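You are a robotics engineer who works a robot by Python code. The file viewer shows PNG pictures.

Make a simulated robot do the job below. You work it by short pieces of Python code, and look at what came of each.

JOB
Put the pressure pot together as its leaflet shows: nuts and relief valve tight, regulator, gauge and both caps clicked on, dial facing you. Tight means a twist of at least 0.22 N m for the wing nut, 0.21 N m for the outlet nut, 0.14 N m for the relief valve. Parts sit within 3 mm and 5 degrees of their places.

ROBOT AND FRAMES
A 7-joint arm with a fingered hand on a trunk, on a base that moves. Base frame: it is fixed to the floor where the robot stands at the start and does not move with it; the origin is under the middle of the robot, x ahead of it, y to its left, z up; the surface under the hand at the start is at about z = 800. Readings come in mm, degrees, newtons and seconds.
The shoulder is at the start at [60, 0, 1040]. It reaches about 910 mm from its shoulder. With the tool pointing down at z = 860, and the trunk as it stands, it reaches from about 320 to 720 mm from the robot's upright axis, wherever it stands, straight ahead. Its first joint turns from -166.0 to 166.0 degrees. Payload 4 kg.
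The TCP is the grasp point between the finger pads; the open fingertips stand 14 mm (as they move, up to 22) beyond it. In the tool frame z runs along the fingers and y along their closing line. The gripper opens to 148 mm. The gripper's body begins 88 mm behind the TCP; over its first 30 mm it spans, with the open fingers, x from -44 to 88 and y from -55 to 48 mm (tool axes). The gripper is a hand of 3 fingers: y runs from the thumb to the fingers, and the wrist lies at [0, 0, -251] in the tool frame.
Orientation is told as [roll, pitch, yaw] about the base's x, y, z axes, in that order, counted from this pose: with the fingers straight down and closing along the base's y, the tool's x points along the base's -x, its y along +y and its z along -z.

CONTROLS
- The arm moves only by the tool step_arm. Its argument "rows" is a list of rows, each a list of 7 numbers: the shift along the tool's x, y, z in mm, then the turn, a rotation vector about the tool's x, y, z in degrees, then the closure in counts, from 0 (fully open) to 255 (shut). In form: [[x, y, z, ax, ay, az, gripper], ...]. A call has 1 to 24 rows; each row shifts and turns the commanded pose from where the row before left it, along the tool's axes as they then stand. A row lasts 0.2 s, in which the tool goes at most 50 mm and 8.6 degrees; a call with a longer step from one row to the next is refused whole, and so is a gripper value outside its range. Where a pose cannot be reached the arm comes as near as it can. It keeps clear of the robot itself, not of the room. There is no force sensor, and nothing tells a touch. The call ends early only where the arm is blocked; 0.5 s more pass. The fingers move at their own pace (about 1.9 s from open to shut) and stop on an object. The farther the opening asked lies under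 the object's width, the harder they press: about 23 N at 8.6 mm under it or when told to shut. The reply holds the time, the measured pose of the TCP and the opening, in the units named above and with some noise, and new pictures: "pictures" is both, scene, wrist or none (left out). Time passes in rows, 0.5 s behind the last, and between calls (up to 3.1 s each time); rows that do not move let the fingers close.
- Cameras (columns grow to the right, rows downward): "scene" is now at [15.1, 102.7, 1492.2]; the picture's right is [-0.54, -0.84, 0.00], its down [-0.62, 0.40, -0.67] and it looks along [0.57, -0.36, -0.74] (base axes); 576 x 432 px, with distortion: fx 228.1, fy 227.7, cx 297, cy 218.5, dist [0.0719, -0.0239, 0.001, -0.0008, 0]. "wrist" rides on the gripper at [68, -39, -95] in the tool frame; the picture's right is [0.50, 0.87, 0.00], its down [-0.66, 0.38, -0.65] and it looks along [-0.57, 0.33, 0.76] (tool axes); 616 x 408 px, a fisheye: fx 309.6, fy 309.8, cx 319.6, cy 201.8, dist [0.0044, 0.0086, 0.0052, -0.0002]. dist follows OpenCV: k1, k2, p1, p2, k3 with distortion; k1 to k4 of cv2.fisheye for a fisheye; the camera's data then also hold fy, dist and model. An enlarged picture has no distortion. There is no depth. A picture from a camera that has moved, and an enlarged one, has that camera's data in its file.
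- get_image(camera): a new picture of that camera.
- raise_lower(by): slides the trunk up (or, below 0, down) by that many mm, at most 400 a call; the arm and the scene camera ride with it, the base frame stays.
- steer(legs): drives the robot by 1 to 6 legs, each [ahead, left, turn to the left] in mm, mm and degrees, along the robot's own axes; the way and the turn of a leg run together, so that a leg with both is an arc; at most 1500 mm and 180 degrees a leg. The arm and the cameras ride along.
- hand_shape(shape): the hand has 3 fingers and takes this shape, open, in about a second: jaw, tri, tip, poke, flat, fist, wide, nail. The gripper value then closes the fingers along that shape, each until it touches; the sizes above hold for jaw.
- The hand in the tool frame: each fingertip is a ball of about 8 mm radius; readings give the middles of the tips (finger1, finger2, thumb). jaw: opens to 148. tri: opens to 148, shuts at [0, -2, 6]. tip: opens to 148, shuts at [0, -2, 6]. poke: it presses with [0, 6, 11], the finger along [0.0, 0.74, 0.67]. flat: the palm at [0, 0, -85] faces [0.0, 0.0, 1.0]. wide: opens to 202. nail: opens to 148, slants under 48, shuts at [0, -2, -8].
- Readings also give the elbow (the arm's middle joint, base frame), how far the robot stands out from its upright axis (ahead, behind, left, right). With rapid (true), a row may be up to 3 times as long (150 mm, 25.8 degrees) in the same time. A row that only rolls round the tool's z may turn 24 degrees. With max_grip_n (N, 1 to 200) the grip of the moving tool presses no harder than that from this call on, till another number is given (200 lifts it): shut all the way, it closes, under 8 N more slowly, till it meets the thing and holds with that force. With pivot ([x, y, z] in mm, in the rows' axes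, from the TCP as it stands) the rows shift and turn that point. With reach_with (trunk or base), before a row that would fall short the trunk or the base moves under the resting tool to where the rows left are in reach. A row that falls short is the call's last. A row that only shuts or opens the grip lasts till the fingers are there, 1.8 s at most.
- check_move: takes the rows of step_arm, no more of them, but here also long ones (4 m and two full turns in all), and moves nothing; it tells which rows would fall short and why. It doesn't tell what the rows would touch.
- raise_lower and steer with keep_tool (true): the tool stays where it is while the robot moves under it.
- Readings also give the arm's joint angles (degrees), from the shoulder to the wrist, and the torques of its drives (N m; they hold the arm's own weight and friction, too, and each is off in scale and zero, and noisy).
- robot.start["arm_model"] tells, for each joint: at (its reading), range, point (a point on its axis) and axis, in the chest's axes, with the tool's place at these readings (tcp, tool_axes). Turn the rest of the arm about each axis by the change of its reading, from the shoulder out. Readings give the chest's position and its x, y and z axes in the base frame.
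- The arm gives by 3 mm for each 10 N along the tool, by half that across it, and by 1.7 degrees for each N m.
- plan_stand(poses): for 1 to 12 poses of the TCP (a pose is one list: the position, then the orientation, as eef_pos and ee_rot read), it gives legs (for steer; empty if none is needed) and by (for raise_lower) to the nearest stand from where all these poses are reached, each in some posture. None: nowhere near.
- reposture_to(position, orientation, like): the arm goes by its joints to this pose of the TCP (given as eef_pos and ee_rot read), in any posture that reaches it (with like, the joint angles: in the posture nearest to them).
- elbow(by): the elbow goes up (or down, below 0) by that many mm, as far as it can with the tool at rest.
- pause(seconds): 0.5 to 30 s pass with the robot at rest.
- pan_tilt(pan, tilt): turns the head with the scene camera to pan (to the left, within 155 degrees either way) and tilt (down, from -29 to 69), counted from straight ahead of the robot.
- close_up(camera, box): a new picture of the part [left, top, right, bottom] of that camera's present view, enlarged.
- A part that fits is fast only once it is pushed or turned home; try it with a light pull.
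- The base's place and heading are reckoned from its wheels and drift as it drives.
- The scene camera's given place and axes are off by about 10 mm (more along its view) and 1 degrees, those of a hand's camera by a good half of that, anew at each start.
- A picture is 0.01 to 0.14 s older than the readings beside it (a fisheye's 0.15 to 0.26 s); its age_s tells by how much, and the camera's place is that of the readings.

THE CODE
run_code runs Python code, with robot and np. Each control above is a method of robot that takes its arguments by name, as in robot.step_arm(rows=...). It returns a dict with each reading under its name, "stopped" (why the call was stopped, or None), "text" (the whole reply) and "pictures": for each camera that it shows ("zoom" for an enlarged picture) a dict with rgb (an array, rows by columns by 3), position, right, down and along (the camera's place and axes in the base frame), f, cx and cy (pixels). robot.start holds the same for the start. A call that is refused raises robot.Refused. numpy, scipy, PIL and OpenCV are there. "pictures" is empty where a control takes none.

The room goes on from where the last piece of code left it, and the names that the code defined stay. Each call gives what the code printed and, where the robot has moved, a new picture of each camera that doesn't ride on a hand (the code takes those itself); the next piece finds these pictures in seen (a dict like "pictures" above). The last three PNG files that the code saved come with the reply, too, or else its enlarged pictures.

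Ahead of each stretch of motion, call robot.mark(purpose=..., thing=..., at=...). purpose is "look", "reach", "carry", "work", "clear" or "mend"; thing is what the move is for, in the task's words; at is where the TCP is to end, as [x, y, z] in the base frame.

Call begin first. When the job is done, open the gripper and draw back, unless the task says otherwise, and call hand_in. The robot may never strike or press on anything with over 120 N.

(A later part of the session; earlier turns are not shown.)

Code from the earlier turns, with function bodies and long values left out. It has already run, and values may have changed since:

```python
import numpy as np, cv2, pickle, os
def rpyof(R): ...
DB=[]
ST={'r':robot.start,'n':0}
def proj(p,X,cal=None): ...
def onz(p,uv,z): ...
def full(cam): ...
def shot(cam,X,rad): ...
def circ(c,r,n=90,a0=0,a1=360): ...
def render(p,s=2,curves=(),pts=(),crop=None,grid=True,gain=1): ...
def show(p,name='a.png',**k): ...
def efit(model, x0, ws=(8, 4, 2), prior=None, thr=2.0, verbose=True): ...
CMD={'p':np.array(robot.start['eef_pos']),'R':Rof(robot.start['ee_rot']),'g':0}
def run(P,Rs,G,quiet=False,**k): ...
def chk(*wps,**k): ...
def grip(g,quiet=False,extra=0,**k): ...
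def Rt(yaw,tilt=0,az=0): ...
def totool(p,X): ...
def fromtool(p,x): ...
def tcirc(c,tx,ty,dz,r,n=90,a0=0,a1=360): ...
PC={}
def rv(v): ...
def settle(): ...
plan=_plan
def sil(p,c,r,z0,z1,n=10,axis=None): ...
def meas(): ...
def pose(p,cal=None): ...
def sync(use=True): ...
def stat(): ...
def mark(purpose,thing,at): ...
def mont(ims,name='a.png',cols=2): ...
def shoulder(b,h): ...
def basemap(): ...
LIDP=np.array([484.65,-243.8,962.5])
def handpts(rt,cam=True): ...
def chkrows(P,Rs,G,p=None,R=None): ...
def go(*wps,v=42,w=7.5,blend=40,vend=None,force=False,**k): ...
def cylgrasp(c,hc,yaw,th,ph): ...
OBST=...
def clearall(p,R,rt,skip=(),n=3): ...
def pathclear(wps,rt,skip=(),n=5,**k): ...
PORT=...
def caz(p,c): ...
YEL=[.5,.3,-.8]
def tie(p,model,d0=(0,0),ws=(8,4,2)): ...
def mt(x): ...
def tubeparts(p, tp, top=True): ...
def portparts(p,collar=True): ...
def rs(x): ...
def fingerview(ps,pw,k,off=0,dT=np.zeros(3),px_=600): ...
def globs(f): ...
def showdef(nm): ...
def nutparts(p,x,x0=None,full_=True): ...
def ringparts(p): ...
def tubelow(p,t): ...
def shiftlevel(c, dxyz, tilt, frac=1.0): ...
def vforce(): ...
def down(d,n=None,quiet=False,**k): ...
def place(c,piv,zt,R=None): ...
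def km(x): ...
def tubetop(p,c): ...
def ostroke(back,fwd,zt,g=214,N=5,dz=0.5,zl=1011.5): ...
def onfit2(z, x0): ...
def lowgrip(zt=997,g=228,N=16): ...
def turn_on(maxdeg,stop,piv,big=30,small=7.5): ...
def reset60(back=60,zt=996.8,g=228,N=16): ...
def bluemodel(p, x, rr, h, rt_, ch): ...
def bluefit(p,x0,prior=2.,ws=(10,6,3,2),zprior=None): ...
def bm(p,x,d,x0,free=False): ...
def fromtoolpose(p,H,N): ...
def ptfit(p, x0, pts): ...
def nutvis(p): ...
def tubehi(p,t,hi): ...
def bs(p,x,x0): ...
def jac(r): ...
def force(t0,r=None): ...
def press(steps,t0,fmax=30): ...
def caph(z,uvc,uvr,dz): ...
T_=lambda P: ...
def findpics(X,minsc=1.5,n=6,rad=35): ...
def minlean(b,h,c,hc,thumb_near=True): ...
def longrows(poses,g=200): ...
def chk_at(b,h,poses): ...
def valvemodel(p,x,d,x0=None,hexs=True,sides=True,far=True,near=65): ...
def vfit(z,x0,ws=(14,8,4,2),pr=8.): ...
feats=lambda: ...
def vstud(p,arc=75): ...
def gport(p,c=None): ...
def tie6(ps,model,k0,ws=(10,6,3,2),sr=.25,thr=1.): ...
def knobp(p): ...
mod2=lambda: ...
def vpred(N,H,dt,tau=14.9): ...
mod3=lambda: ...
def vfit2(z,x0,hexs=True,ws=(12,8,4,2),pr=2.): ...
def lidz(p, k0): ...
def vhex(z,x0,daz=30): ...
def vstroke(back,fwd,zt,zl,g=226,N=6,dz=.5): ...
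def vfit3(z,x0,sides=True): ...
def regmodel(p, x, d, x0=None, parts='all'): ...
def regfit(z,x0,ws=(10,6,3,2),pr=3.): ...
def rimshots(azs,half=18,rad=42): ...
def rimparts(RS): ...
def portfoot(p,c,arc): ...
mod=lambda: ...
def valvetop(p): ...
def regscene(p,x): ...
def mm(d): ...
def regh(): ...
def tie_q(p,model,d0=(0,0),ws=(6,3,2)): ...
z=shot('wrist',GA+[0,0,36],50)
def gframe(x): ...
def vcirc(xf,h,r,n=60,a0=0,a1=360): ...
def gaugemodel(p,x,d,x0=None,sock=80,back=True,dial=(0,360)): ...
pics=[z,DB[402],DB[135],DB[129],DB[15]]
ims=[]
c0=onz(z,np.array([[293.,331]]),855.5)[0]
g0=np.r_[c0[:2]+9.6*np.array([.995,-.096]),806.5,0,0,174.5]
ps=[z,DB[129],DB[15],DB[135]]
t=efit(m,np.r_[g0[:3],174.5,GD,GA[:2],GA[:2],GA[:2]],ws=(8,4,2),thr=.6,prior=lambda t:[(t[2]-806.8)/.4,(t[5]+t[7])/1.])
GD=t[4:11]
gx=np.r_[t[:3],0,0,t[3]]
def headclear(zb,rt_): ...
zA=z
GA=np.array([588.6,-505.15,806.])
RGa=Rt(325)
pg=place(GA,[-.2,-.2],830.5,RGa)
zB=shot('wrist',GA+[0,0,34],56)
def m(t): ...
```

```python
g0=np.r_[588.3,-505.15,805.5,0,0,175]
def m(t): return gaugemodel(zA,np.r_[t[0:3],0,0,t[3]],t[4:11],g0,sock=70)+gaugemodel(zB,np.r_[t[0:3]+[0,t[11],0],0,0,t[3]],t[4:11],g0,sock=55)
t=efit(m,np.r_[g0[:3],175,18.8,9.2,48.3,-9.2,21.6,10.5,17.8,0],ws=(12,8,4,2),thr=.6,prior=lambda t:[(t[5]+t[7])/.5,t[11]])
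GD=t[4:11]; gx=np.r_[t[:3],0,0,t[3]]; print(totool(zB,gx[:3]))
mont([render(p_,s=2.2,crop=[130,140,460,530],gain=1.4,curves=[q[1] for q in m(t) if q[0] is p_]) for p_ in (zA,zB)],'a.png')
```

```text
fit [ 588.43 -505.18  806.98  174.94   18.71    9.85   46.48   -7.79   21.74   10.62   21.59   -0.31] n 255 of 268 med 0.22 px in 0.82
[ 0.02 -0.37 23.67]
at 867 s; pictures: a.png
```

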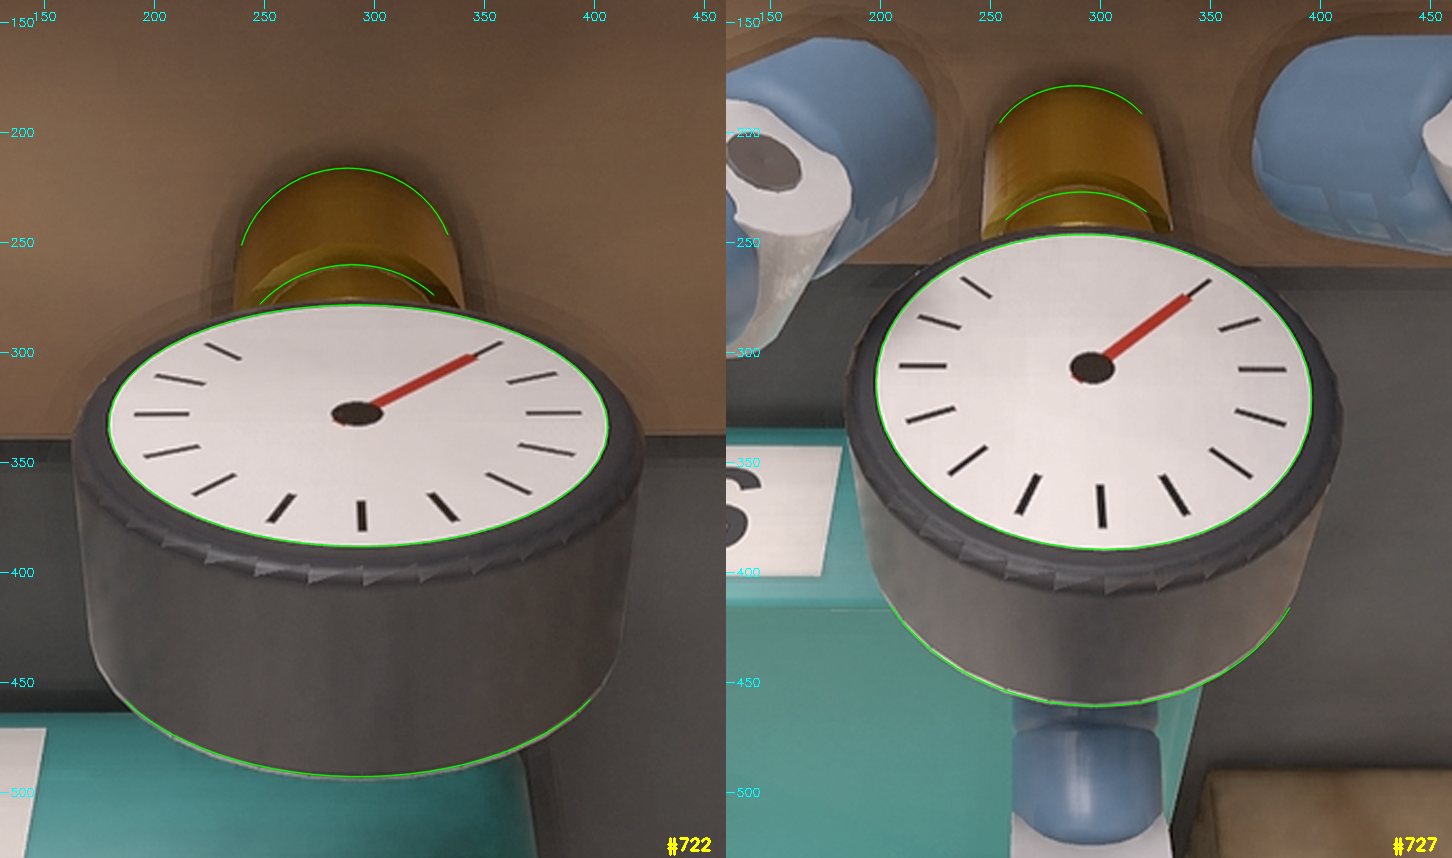

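```python
GD[6]=18.0
p=CMD['p'].copy(); run([p+[0,0,-2.4],p+[0,0,-4.3]],[CMD['R']]*2,[192,200],quiet=True)
grip(238,max_grip_n=14); settle()
z=shot('wrist',gx[:3]+[0,0,34],56)
def gfit(z,x0,ws=(12,8,4,2),pr=3.):
    def m(x):
        f=gframe(x); a=caz(z,x0)-x0[5]
        return gaugemodel(z,x,GD,x0,sock=0)+[(z,f(circ([0,0,0],GD[5],20,a-32,a+32)),0,YEL)]
    x=efit(m,x0,ws=ws,thr=.6,prior=lambda x:(x[3:5]-x0[3:5])/pr)
    Q=rv([x[3],x[4],0])@rv([0,0,x[5]]); H=totool(z,x[:3]); Qt=z['TR'].T@Q; print('tool bottom',H,'axis',np.round(Qt[:,2],3),'dial',np.round(Qt[:,0],3)); return x,H,Qt,[q[1] for q in m(x)]
gx1,GH_,GQ,cg=gfit(z,gx); show(z,'a.png',s=1.5,gain=1.4,curves=cg)
```

```text
t 868.5 pos [ 589.33 -505.57  826.5 ] rot [  0.3   -0.1  -34.86] err [ 0.68 -0.68  0.16] [ 0.18 -0.24  0.12] gap 18.5 g 238 
  q [-40.0, 38.2, -26.9, 122.2, 37.4, 27.8, -100.9] tq [-0.3, -13.4, -1.98, -3.59, 0.0, 0.21, 0.01] 
  tips [[13.1, 8.0, 4.4], [-13.7, 7.9, 4.4], [-0.3, -17.6, 4.8]] chest [164.8, -390.9, 1105.0] 
fit [ 588.16 -504.97  807.85   -0.35    0.3   176.44] n 112 of 110 med 0.14 px in 0.94
tool bottom [ 0.36 -0.35 18.49] axis [-0.    0.01 -1.  ] dial [ 0.85 -0.52 -0.01]
at 869 s; pictures: scene, a.png
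```

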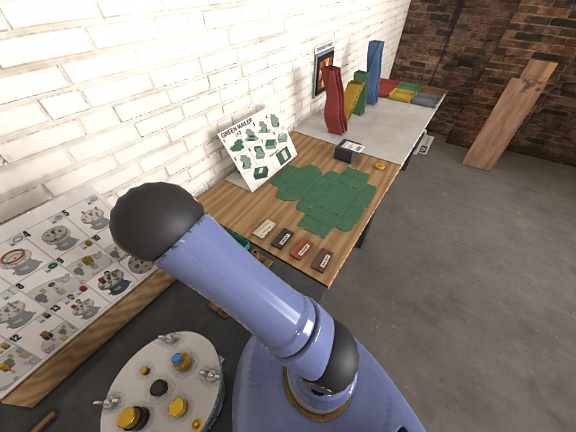

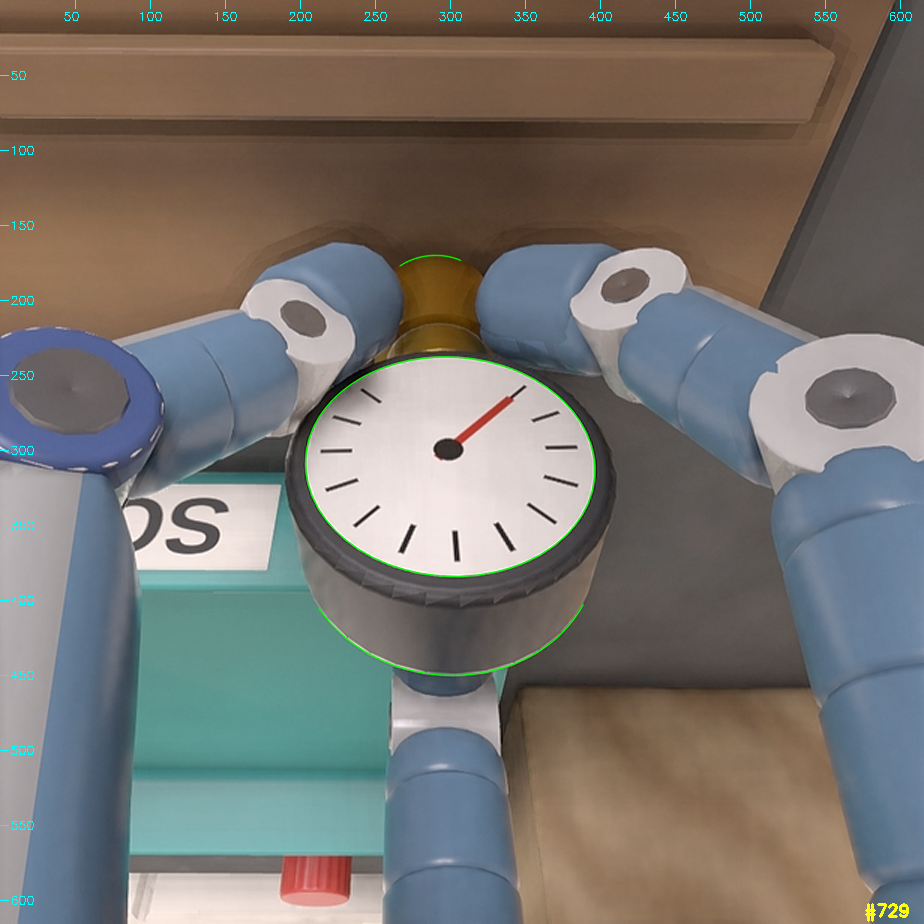

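```python
GP=np.r_[PORT['G'][:2],979.4]; OBST.pop('gauge')
RGt=rv([0,0,174.6])@GQ.T; print(rpyof(RGt))
hov=GP+[2.2,-.8,9]-RGt@GH_; p0=CMD['p'].copy()
wps=[(p0+[0,0,70],None,238),([585,-470,1020],RGt,238),([560,-330,1062],RGt,238),(hov+[2,0,48],RGt,238),(hov,RGt,238)]
print(pathclear(wps,18.6,skip=('table','G'),blend=35,v=38))
fin=np.r_[GP[:2],981]
for rt_,dz in ((18.6,0),(24,0),(28,10),(35,24),(36,40)): print(rt_,dz,sorted((round(v,1),k_) for k_,v in clearall(fin+[0,0,dz],RGt,rt_,skip=('G',)).items())[:5])
mark('carry','gauge',fin)
go(*wps,blend=35,v=38,vend=3); settle(); sync()
z=shot('wrist',GP+[0,0,30],62); s2=shot('scene',GP+[0,0,10],42)
Qw=z['TR']@GQ; x0=np.r_[fromtool(z,GH_),0,0,174.6]; gx2,GH2,GQ2,cg=gfit(z,x0)
mont([render(z,s=1.4,gain=1.4,curves=cg+[circ([*GP[:2],962.6],5.95)]),render(s2,s=1.7,curves=[circ(GP,5),circ([*GP[:2],962.6],5.95),circ(gx2[:3],10.6)])],'a.png')
```

```text
[  0.47  -0.05 -36.82]
15 [(21.5, 'tube'), (21.9, 'reg2'), (22.9, 'wnB'), (24.0, 'wnA'), (26.5, 'onut')]
[(21.5, 'tube'), (21.9, 'reg2'), (22.9, 'wnB'), (24.0, 'wnA'), (26.5, 'onut')]
18.6 0 [(3.5, 'flange'), (10.3, 'reg2'), (11.3, 'wnB'), (12.6, 'tube'), (13.9, 'onut')]
24 0 [(3.5, 'flange'), (8.8, 'reg2'), (9.5, 'wnB'), (10.7, 'onut'), (10.9, 'tube')]
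28 10 [(9.6, 'reg2'), (10.6, 'onut'), (10.9, 'tube'), (11.7, 'wnB'), (11.9, 'reg')]
35 24 [(8.2, 'reg2'), (10.3, 'tube'), (13.8, 'onut'), (16.2, 'wnB'), (16.5, 'reg')]
36 40 [(11.9, 'tube'), (14.1, 'reg2'), (24.8, 'onut'), (25.7, 'wnB'), (27.4, 'reg')]
t 872.4 pos [ 545.79 -250.74 1007.  ] rot [  0.4   -0.3  -36.56] err [ 0.98 -0.72  0.1 ] [-0.21 -0.16  0.26] gap 18.0 g 238 
  q [-89.9, 11.8, -36.1, 118.9, 8.8, 51.4, -34.3] tq [-0.15, -9.24, -1.11, -5.79, -0.1, -0.03, 0.03] 
  tips [[13.1, 8.0, 4.4], [-13.7, 7.9, 4.4], [-0.2, -16.4, 5.9]] chest [165.3, -388.7, 1106.3] 
fit [ 544.08 -249.84  988.1     0.22    1.01  174.29] n 107 of 110 med 0.24 px in 0.88
tool bottom [ 0.82 -0.4  18.8 ] axis [-0.02  0.02 -1.  ] dial [ 0.86 -0.52 -0.02]
montage scaled 0.9448416751787538
at 873 s; pictures: scene, a.png
```

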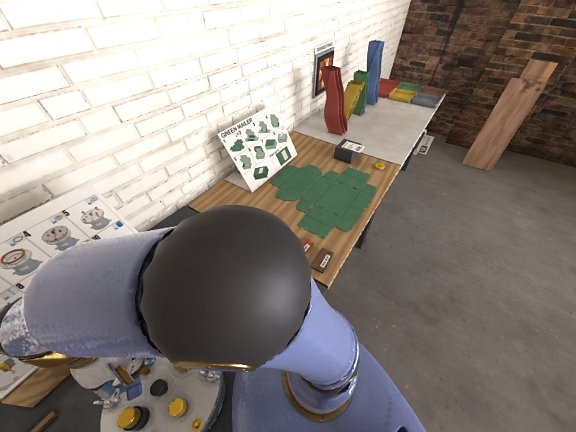

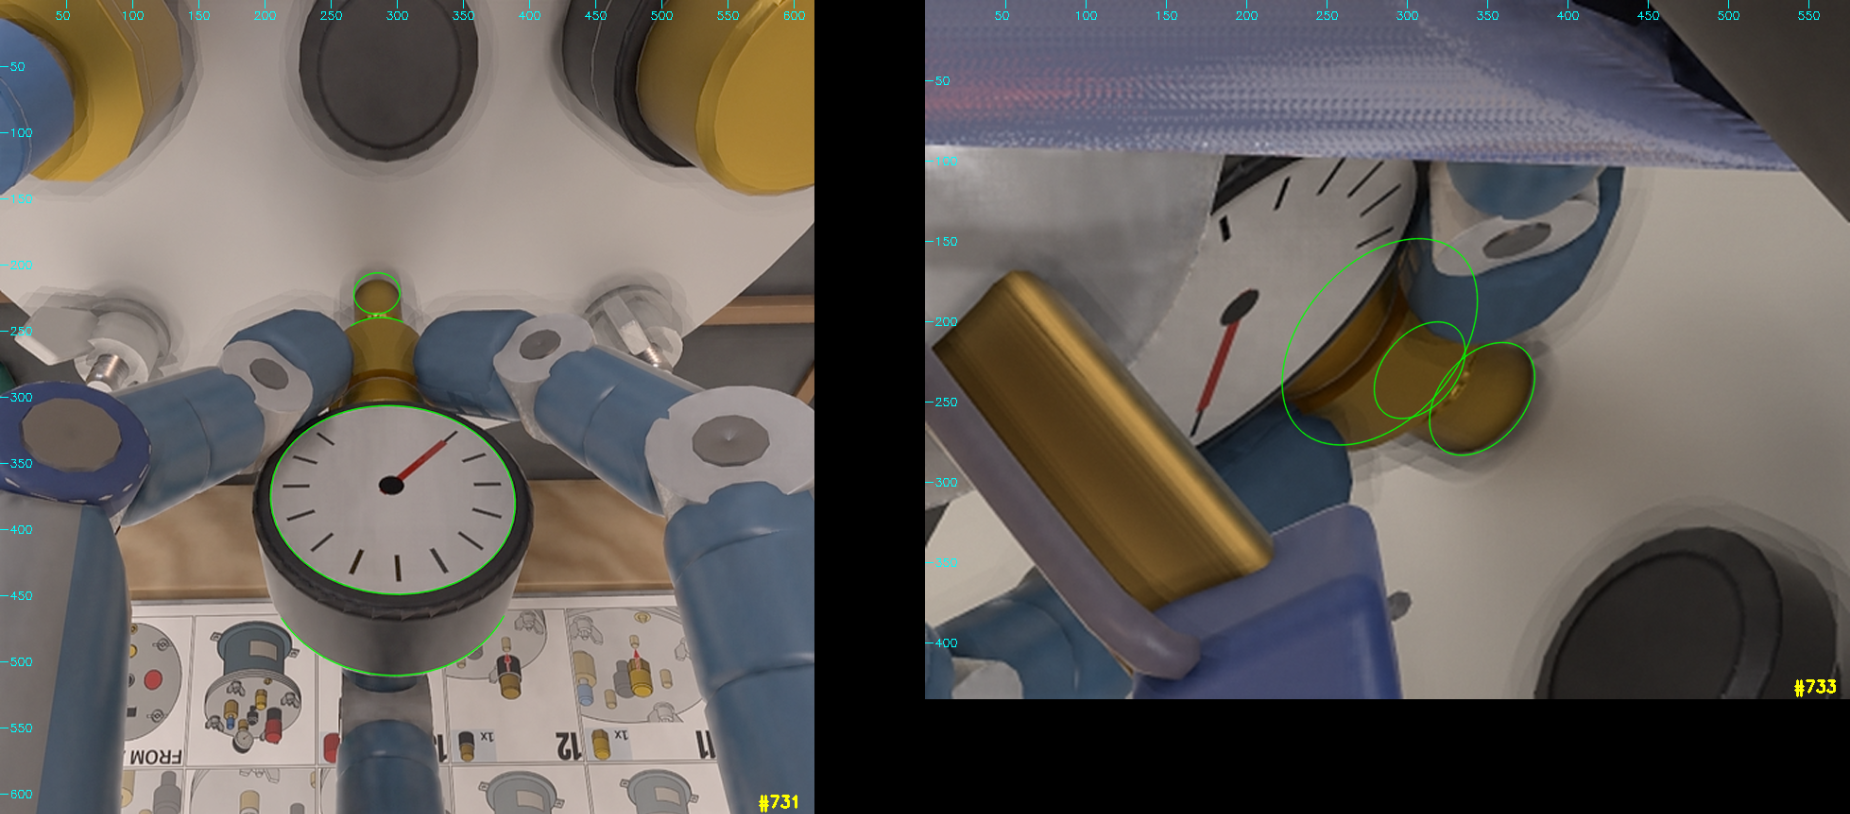

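```python
w=full('wrist'); show(w,'b.png',s=2,curves=[circ(LIDP,110.19)])
zp=shot('wrist',GP+[0,0,-3],20); zk=shot('wrist',np.r_[LIDP[:2],990],24)
RS=rimshots((66,88,268,290),half=10,rad=30)
def gport2(p): a=caz(p,GP); return [(p,circ([*GP[:2],962.6],5.95,20,a-75,a+75),0,YEL)]+[(p,s_,0,YEL) for s_ in sil(p,GP,5.95,964,974,8)]
d=tie(zp,lambda:gport2(zp),d0=(-2.5,.8),ws=(14,8,4,2))
mod=lambda:gport2(zp)+rimparts(RS)+[(zk,circ(np.r_[LIDP[:2],998.8],12.94,40),0)]
k=tie6(zp,mod,np.r_[0,0,0,d,0],ws=(14,8,4,2),sr=.08)
mont([render(zp,s=1,gain=1.4,curves=[q[1] for q in gport2(zp)]),render(zk,s=1,gain=1.4,curves=[circ(np.r_[LIDP[:2],998.8],12.94,40)])]+[render(p_,s=1,curves=[circ(LIDP,110.19,30,a0,a1)]) for p_,a0,a1 in RS],'a.png',3)
print('bottom - port top',CMD['p']+k[3:]+rv(k[:3])@CMD['R']@GH2-GP)
```

```text
fit [-2.13  0.06] n 35 of 36 med 0.35 px in 0.89
fit [-0.21 -0.06  0.03 -1.16  0.22 -0.81] n 148 of 196 med 0.23 px in 0.82
bottom - port top [ 0.72 -0.52  7.89]
at 873 s; pictures: b.png, a.png
```

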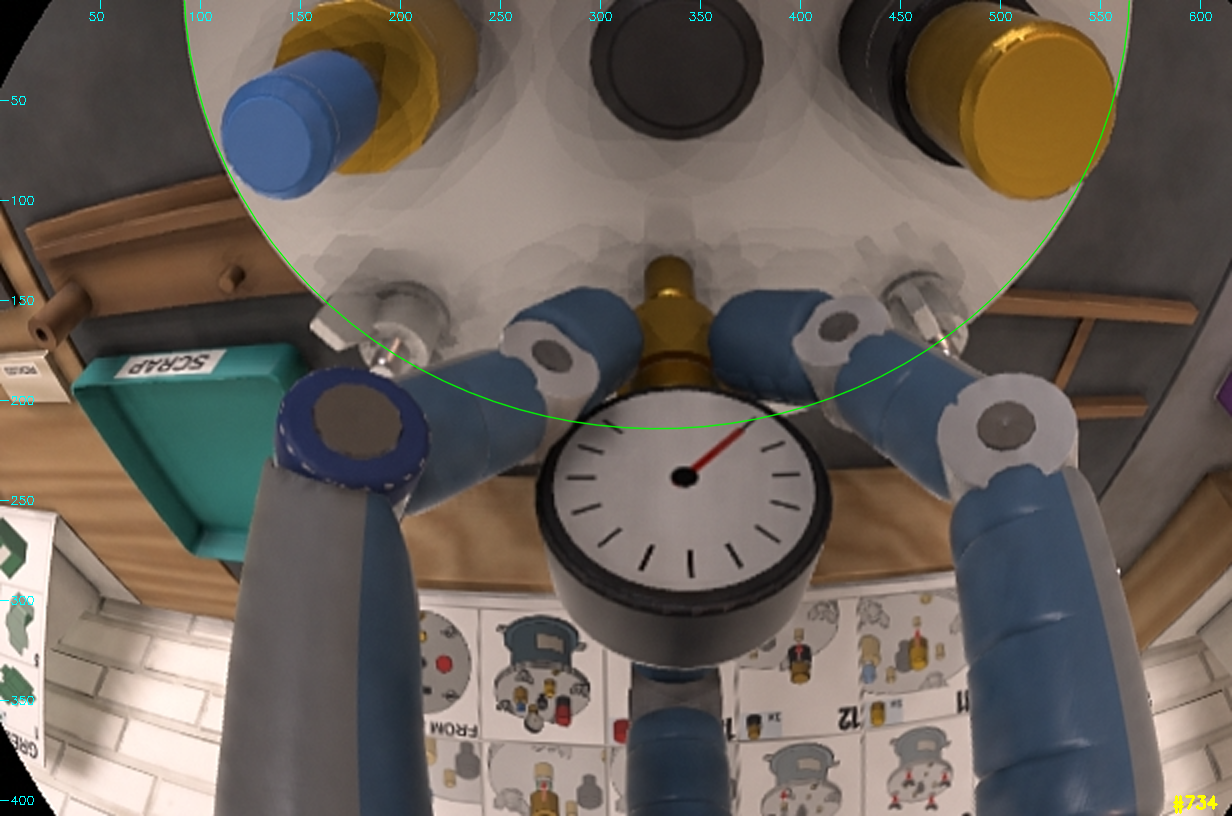

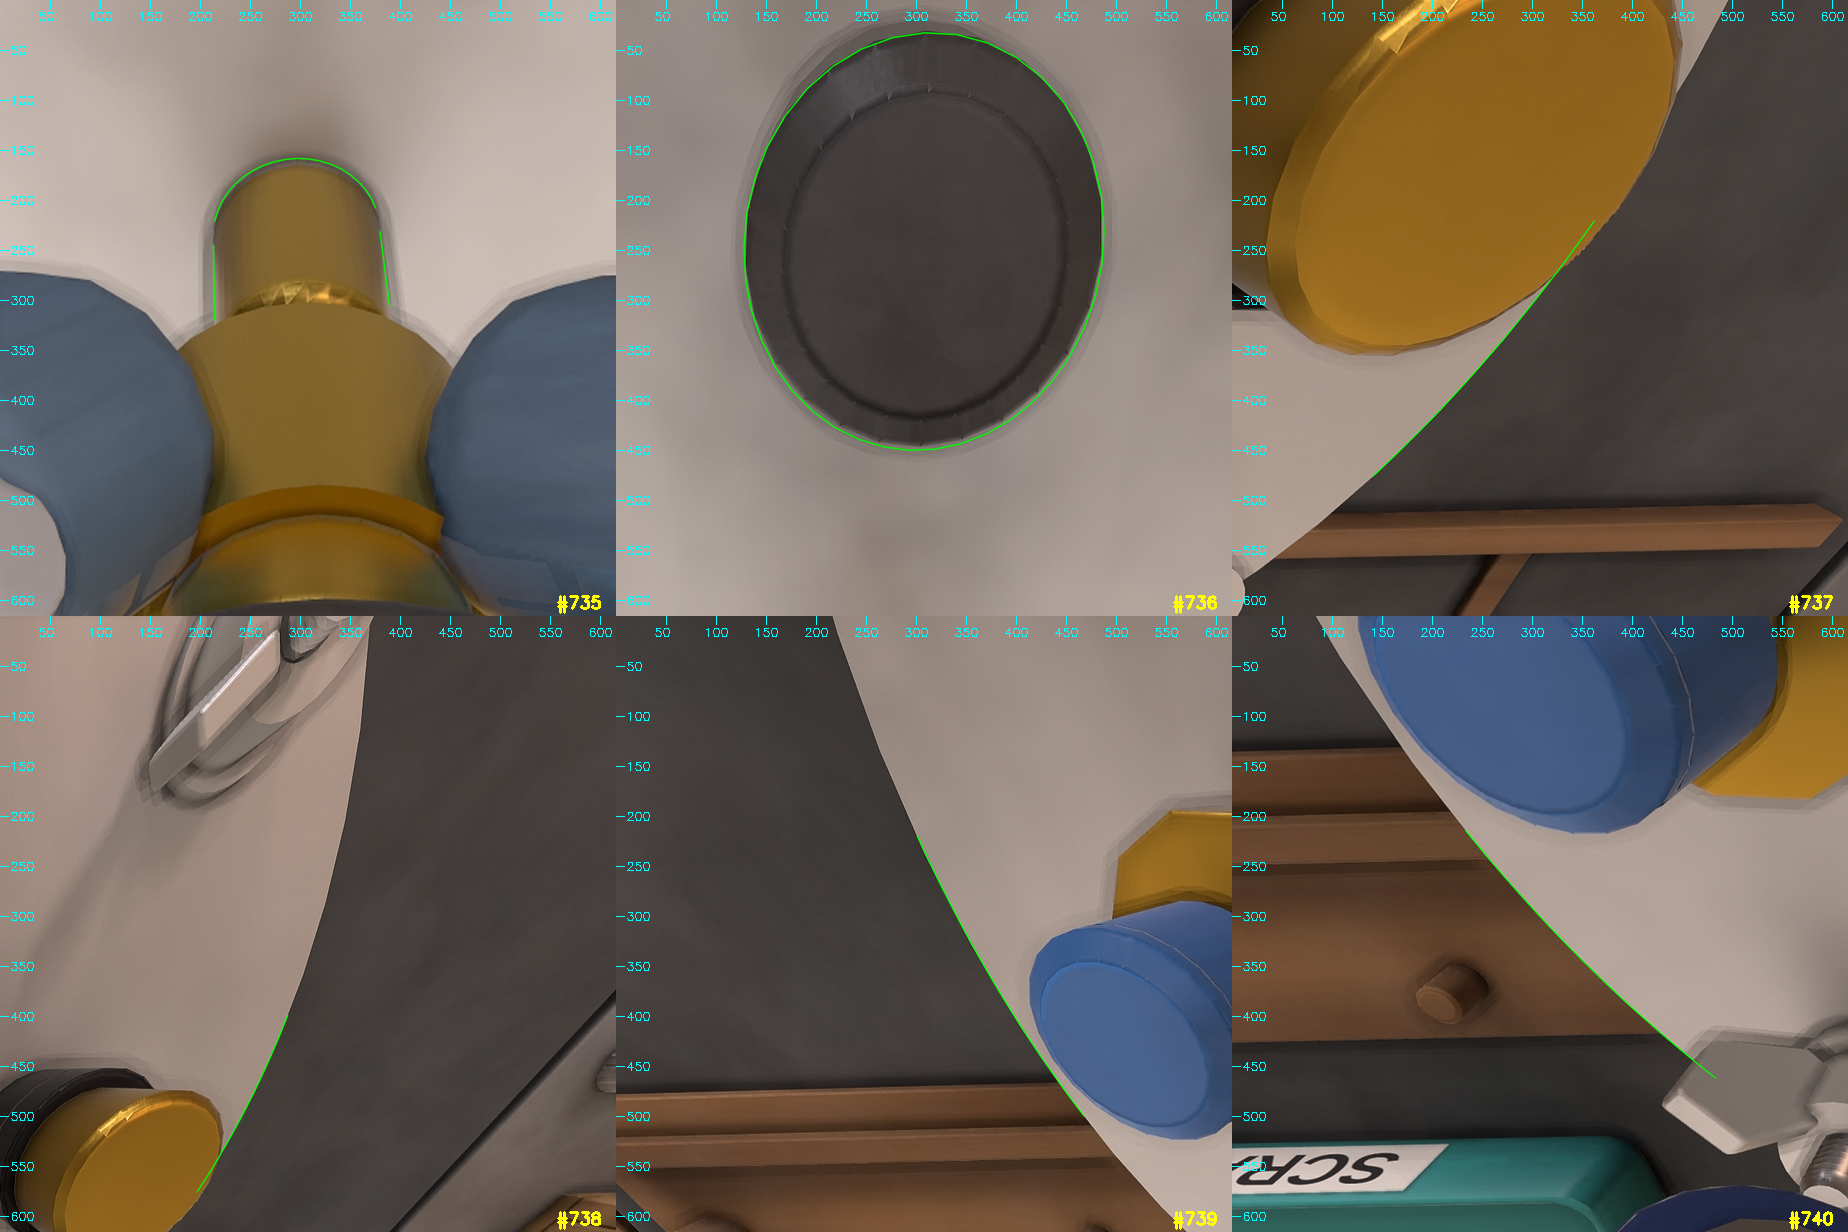

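```python
t0=np.array(ST['r']['joint torques']); ZH=CMD['p'][2]
c=CMD['p']+CMD['R']@GH2; p1,R1=shiftlevel(c,np.array([-.35,.55,0]),(0,.8))
run(np.array([p1+[0,0,-d] for d in (2.5,5.2,7.2,9,11,13.8,17)]),[R1]*7,[238]*7,quiet=True); F=force(t0); print(F)
if F[2]<4: press([3,2.5],t0,4)
z=shot('wrist',GP+[0,0,15],62); print(ZH-CMD['p'][2])
x0=np.r_[fromtool(z,GH2),0,0,174.6]; gx3,GH3,GQ3,cg=gfit(z,x0); show(z,'a.png',s=1.4,gain=1.4,curves=cg)
```

```text
[-0.71 -0.01  0.08  0.  ]
z 986.9 F [-0.6 -0.   1.5] err [-0.1  0.4  0.7] [[13.1, 8.0, 4.4], [-12.7, 6.9, 6.0], [-0.2, -16.4, 5.9]]
z 984.4 F [-0.3  0.2 -0.6] err [-0.4  0.   0.4] [[13.1, 8.0, 4.4], [-12.7, 6.9, 6.0], [-0.2, -16.4, 5.9]]
22.49088994634917
fit [ 543.65 -249.44  965.71   -0.01   -0.    174.37] n 112 of 110 med 0.17 px in 0.87
tool bottom [ 0.79 -0.56 18.69] axis [-0.01  0.02 -1.  ] dial [ 0.86 -0.52 -0.02]
at 876 s; pictures: scene, a.png
```

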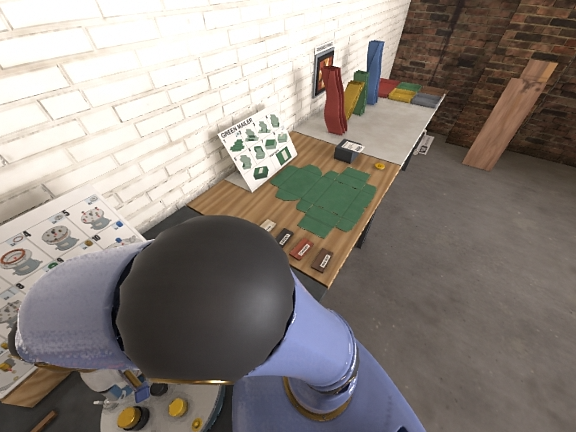

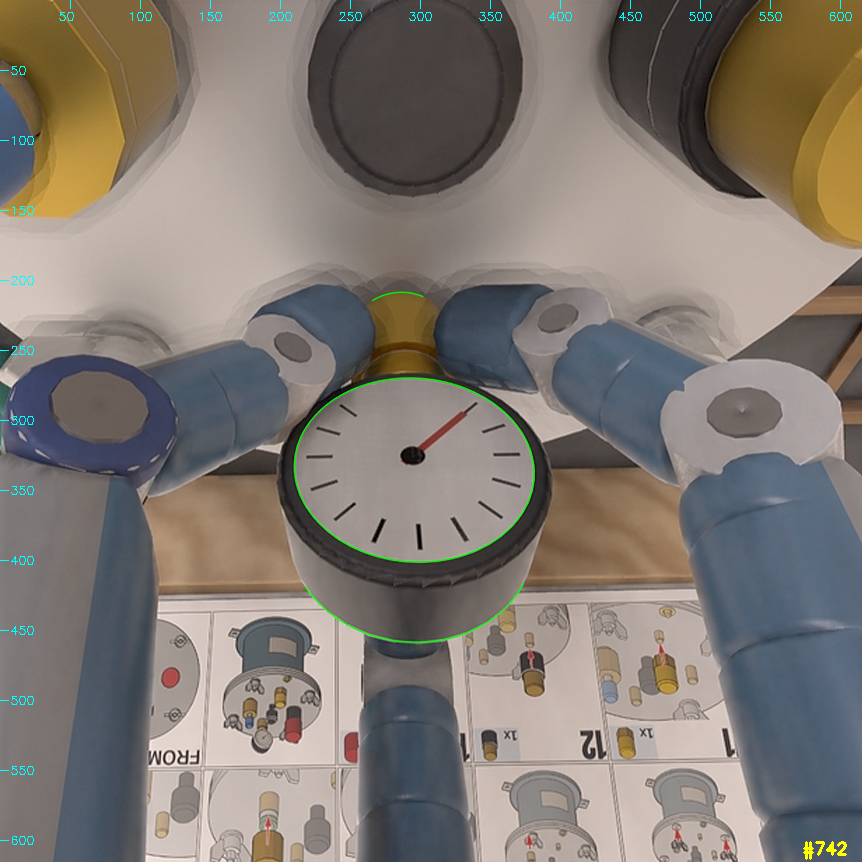

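```python
mark('work','gauge',CMD['p']+[0,0,-4])
import io,contextlib
def gaugeh(dz0=0):
    with contextlib.redirect_stdout(io.StringIO()):
        z=shot('wrist',GP+[0,0,15],62); zk=shot('wrist',np.r_[LIDP[:2],990],24)
        x,H,Q,cg=gfit(z,np.r_[fromtool(z,GH3),0,0,174.4],ws=(10,6,3,2))
        key=(z['cam'],z['n'])
        def m(d): PC[key]=np.r_[-.2,-.06,0,d]; return [(zk,circ(np.r_[LIDP[:2],998.8],12.94,60),0)]
        d=efit(m,[-1.3,.2,-.8+dz0],ws=(20,10,5,2)); m(d)
    return np.round(x[:3]+d-np.r_[GP[:2],0],2),round(x[5],1),round(d[2],1),z
print(gaugeh()[:3]); Fz=0
for d in (2,2,2,2,2):
    down(d,quiet=True,max_grip_n=23); F=force(t0); h=gaugeh(max(F[2],0)*.3)
    print('z %.1f'%CMD['p'][2],'F',np.round(F[:3],1),'err',np.round(meas()[0]-CMD['p'],1),'gauge',h[:3],ST['r']['fingertips'])
    if F[2]>16: break
show(h[3],'a.png',s=1.4,gain=1.4)
```

```text
(array([  0.15,  -0.18, 968.55]), np.float64(174.4), np.float64(2.9))
z 982.4 F [-0.4 -0.2  1.3] err [ 0.  -0.2  1. ] gauge (array([  0.11,   0.11, 965.95]), np.float64(174.3), np.float64(1.6)) [[13.1, 8.0, 4.4], [-12.7, 6.9, 6.0], [-0.5, -15.9, 5.0]]
z 980.4 F [ 0.  -0.1  4.9] err [ 0.8 -0.5  2.7] gauge (array([  0.03,   0.15, 965.98]), np.float64(173.7), np.float64(3.6)) [[13.1, 8.0, 4.4], [-12.7, 6.9, 6.0], [-0.5, -15.9, 5.0]]
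z 978.4 F [-0.5 -0.8  9. ] err [-0.3 -0.7  2.5] gauge (array([ -0.02,   0.05, 965.57]), np.float64(173.7), np.float64(4.5)) [[13.1, 8.0, 4.4], [-12.7, 6.9, 6.0], [-0.5, -15.9, 5.0]]
z 976.4 F [-1.  -0.6 14.7] err [-0.3 -0.7  4.1] gauge (array([ -0.24,  -0.12, 964.79]), np.float64(173.6), np.float64(5.4)) [[13.1, 8.0, 4.4], [-13.3, 6.7, 4.3], [-0.5, -15.9, 5.0]]
z 974.4 F [-0.9 -0.5 19.4] err [ 0.4 -0.1  6.2] gauge (array([ -0.26,  -0.26, 964.87]), np.float64(173.6), np.float64(7.3)) [[13.1, 8.0, 4.4], [-13.3, 6.7, 4.3], [-0.5, -15.9, 5.0]]
at 878 s; pictures: scene, a.png
```

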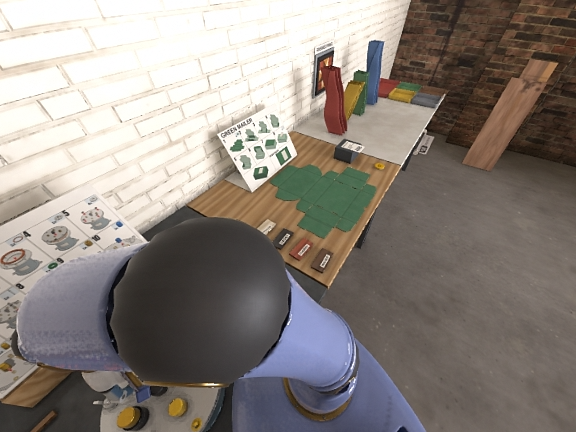

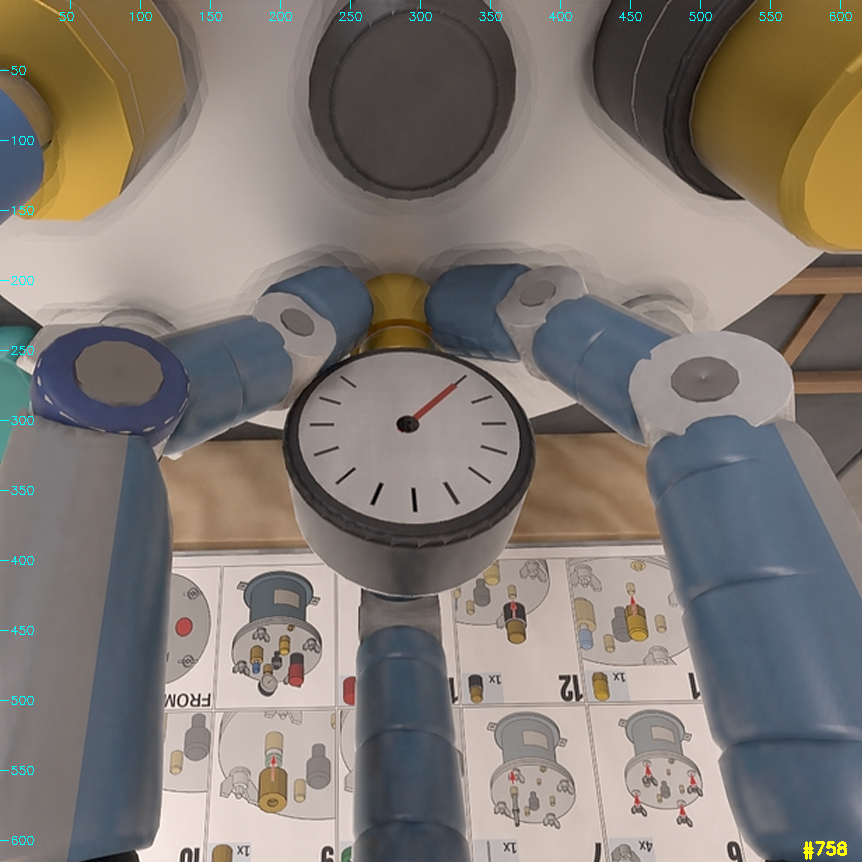

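```python
for d in (-8,-2,-1.5):
    down(d,quiet=True); F=force(t0); h=gaugeh(1.5+F[2]*.3)
    print('z %.1f'%CMD['p'][2],'F',np.round(F[:3],1),'err',np.round(meas()[0]-CMD['p'],1),'gauge',h[:3],ST['r']['fingertips'])
    if F[2]<-5: break
p_=DB[376]; RC=np.array([942.6,-587.4,800.4])
def redmodel(p,x,d,x0=None,held=False):
    rr,h=d; x0=x if x0 is None else x0; a=caz(p,x0); ax=rv([x[3],x[4],0])@[0,0,1.]; RED=[1,-.5,-.5]
    T=lambda dz,r,n,a0,a1:tcirc(x[:3],x[3],x[4],dz,r,n,a+a0,a+a1)
    if held: return [(p,T(h,rr,24,-45,45),0),(p,T(h,rr,40,95,265),0,RED),(p,T(0,rr,24,-35,35),0,RED)]
    return [(p,T(h,rr,30,-70,70),0),(p,T(h,rr,40,95,265),0,RED),(p,T(0,rr,30,-80,80),0,RED)]+[(p,s_,0,RED) for s_ in sil(p,x[:3],rr,2,h-2,10,ax)]
t=efit(lambda t:redmodel(DB[376],np.r_[t[:2],800.4,0,0],t[4:],np.r_[RC,0,0])+redmodel(DB[372],np.r_[t[2:4],800.4,0,0],t[4:],np.r_[RC,0,0]),np.r_[RC[:2],RC[:2],18,33],ws=(8,4,2),thr=.6)
sh=shoulder(*basemap()); azr=np.degrees(np.arctan2(RC[1]-sh[1],RC[0]-sh[0])); print(azr)
for th in (16,17,18,19,20):
    pv,Rv=cylgrasp(RC,22,azr+270,th,azr); print(th,robot.check_move(rows=longrows([(CMD['p']+[0,0,100],CMD['R']),(pv+[-60,20,120],Rv),(pv,Rv)]))['text'].split('\n')[0][:100])
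```

```text
z 982.4 F [ 1.9  0.8 -1.5] err [ 0.2 -0.9 -0.1] gauge (array([ -0.17,  -0.11, 964.94]), np.float64(173.6), np.float64(0.2)) [[13.1, 8.0, 4.4], [-13.3, 6.7, 4.3], [-0.5, -15.9, 5.0]]
z 984.4 F [ 1.1  0.6 -8.5] err [ 0.4 -0.3 -1.4] gauge (array([ -0.19,  -0.1 , 964.91]), np.float64(173.6), np.float64(-1.7)) [[13.5, 6.2, 5.1], [-13.1, 7.0, 4.9], [-0.5, -15.9, 5.0]]
fit [ 942.05 -590.31  941.38 -586.96   18.07   32.78] n 234 of 240 med 0.27 px in 0.83
-12.876480536861633
16 would fall short: row 3 (row 3: the arm is stretched; short by 20.0 mm and 0.0 degrees; no clear pos
17 would fall short: row 3 (row 3: the arm is stretched; short by 12.0 mm and 0.0 degrees; no clear pos
18 every row is in reach
19 every row is in reach
20 every row is in reach
at 880 s; pictures: scene, 1839_zoom.png, 1842_zoom.png, 1843_zoom.png
```

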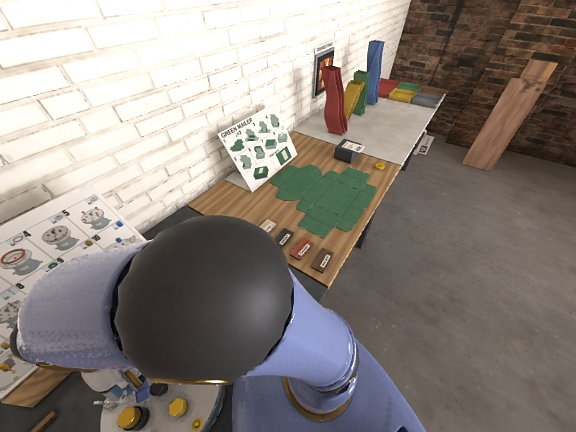

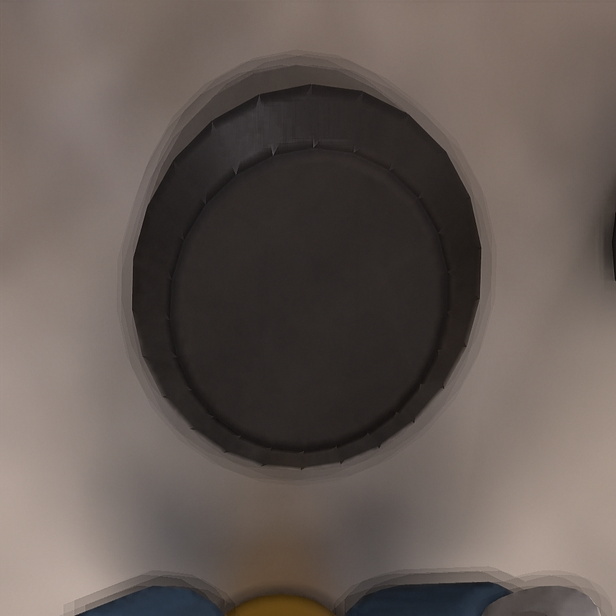

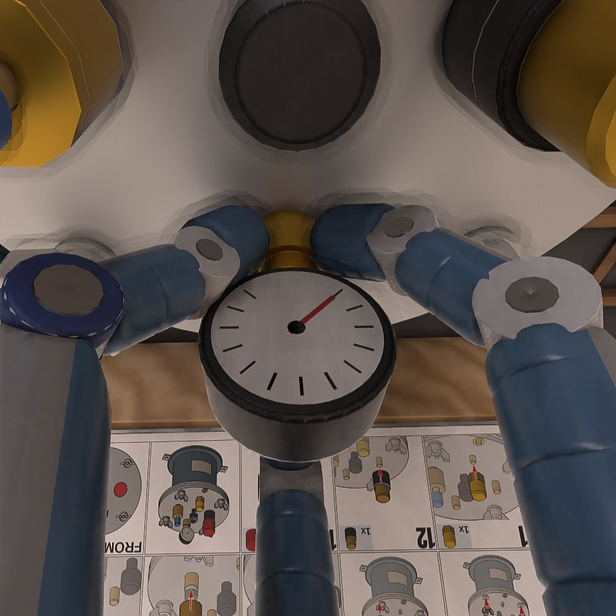

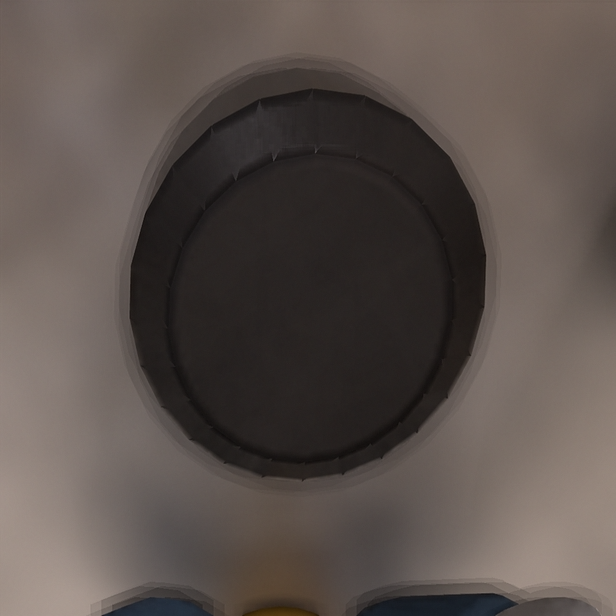

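```python
RCD=t[4:].copy(); RC=np.array([941.8,-588.2,801.3]); OBST['gauge']=(GP[:2],24,985,1031.5); OBST.pop('G')
OBST['trayrim']=([815,-570],48,800,831); OBST['trayrim2']=([808,-630],48,800,831)
for yw in (azr+270,azr+30):
    pv,Rv=cylgrasp(RC,23.5,yw,19.5,azr); print(round(yw),sorted((round(v,1),k_) for k_,v in clearall(pv,Rv,31,skip=('red',)).items())[:4])
p0=CMD['p'].copy(); Rc=CMD['R'].copy()
hov=pv-Rv[:,2]*42
wps=[(p0+[0,0,12],Rc,160),(p0+[0,0,40],Rc,156),(p0+[0,0,82],Rc,156),([700,-440,1075],Rt(350,10,azr),156),(hov-Rv[:,2]*80,Rv,156),(hov,Rv,156)]
print(pathclear(wps+[(pv,Rv,176)],None,skip=('red','gauge'),blend=25)); print(chk(*wps,(pv,Rv,176),blend=25))
P_,Rs_,G_=plan(wps,blend=25); print(np.round(P_[:8]-p0,1),np.round(G_[:8]))
```

```text
257 [(-23.2, 'leaflet'), (6.2, 'table'), (10.3, 'trayrim'), (33.1, 'trayrim2')]
17 [(6.2, 'table'), (10.3, 'trayrim'), (27.0, 'leaflet'), (33.1, 'trayrim2')]
20 [(-3.3, 'leaflet'), (6.2, 'table'), (9.5, 'reg2'), (10.3, 'trayrim'), (11.5, 'tube')]
[(-3.3, 'leaflet'), (6.2, 'table'), (9.5, 'reg2'), (10.3, 'trayrim'), (11.5, 'tube')]
20 rows: every row is in reach
fingertips at the last pose, as now bent (base frame): [[926.0, -594.0, 822.0], [949.0, -586.0, 829.0], [943.0, -612.0, 830.0]]
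None
[[   0.     0.    21.1]
 [   0.     0.    57.8]
 [  10.1  -12.4   82.2]
 [  35.2  -43.    83.9]
 [  60.4  -73.8   85.3]
 [  85.6 -104.7   86.7]
 [ 110.8 -135.5   88.1]
 [ 136.  -166.3   89.5]] [159. 156. 156. 156. 156. 156. 156. 156.]
at 880 s; pictures: scene
```

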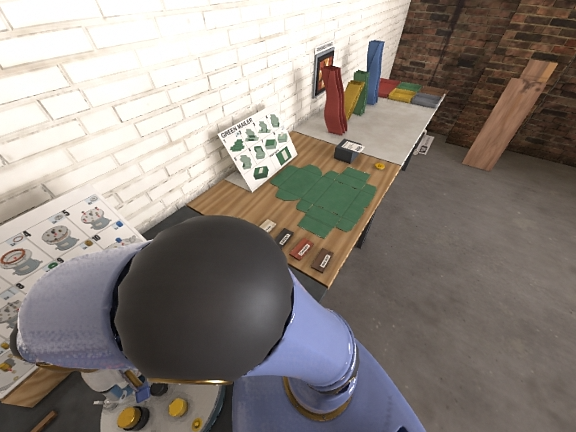

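```python
mark('clear','gauge',p0+[0,0,80])
run([p0+[0,0,-2]]*2,[Rc]*2,[238,178],quiet=True); grip(178,quiet=True)
z=shot('wrist',GP+[0,0,15],62); gx4,_,_,cg=gfit(z,np.r_[GP[:2]+[1.3,-.2],963.5,0,0,174]); show(z,'b.png',s=1.2,gain=1.4,curves=cg)
hov=pv-Rv[:,2]*42
wps=[(p0+[0,0,84],Rc,156),([660,-500,1078],Rt(352,10,azr),156),(hov-Rv[:,2]*90+[-12,-14,0],Rv,156),(hov,Rv,156)]
pre=np.array([p0+[0,0,d] for d in (2,8,16,27,42)]); preG=[166,157,156,156,156]
sv=dict(CMD); CMD.update(p=pre[-1],g=156); P_,Rs_,G_=plan(wps,blend=25,vend=5); o_=pathclear(wps+[(pv,Rv,176)],None,skip=('red','gauge'),blend=25); CMD.update(sv)
assert dict((b_,a_) for a_,b_ in o_).get('leaflet',99)>12
P_=np.r_[pre,P_]; Rs_=np.r_[[Rc]*5,Rs_]; G_=np.r_[preG,G_]; assert chkrows(P_,Rs_,G_).startswith('every row')
run(P_[:7],Rs_[:7],G_[:7],quiet=True) if False else None
mark('reach','red cap',pv)
run(P_,Rs_,G_); settle(); sync()
z=shot('wrist',RC+[0,0,16],42)
x0=np.r_[RC,0,0]; t=efit(lambda t:redmodel(z,np.r_[t[:3],0,0],[RCD[0],t[3]],x0),np.r_[RC,32.8],ws=(24,12,6,3,2),thr=.6,prior=lambda t:[(t[2]-801.5)/.5])
show(z,'a.png',s=1.5,gain=1.3,curves=[q[1] for q in redmodel(z,np.r_[t[:3],0,0],[RCD[0],t[3]])])
s_=shot('scene',[486,-245,990],125); show(s_,'c.png',s=2)
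```

```text
fit [ 543.63 -249.2   964.2     0.24   -0.15  173.6 ] n 112 of 110 med 0.13 px in 0.79
tool bottom [ 0.95 -0.38 18.2 ] axis [-0.01  0.01 -1.  ] dial [ 0.86 -0.51 -0.02]
20 [(6.2, 'table'), (10.3, 'trayrim'), (25.8, 'leaflet'), (28.6, 'tube'), (33.2, 'trayrim2')]
t 886.6 pos [ 926.35 -585.72  870.7 ] rot [-10.2  -16.6   18.64] err [ 0.17 -1.09  0.65] [-0.21  0.14 -0.02] gap 59.1 g 156 
  q [-25.5, 72.6, -26.9, 39.5, 30.5, 52.8, -130.9] tq [0.25, -22.31, -2.09, -6.28, 0.06, -0.36, -0.05] 
  tips [[31.5, 17.8, 5.9], [-31.7, 18.4, 5.2], [0.3, -37.1, 5.1]] chest [164.0, -390.6, 1106.3] 
fit [ 940.87 -586.5   800.08   33.17] n 102 of 120 med 0.25 px in 0.79
at 887 s; pictures: scene, b.png, a.png, c.png
```

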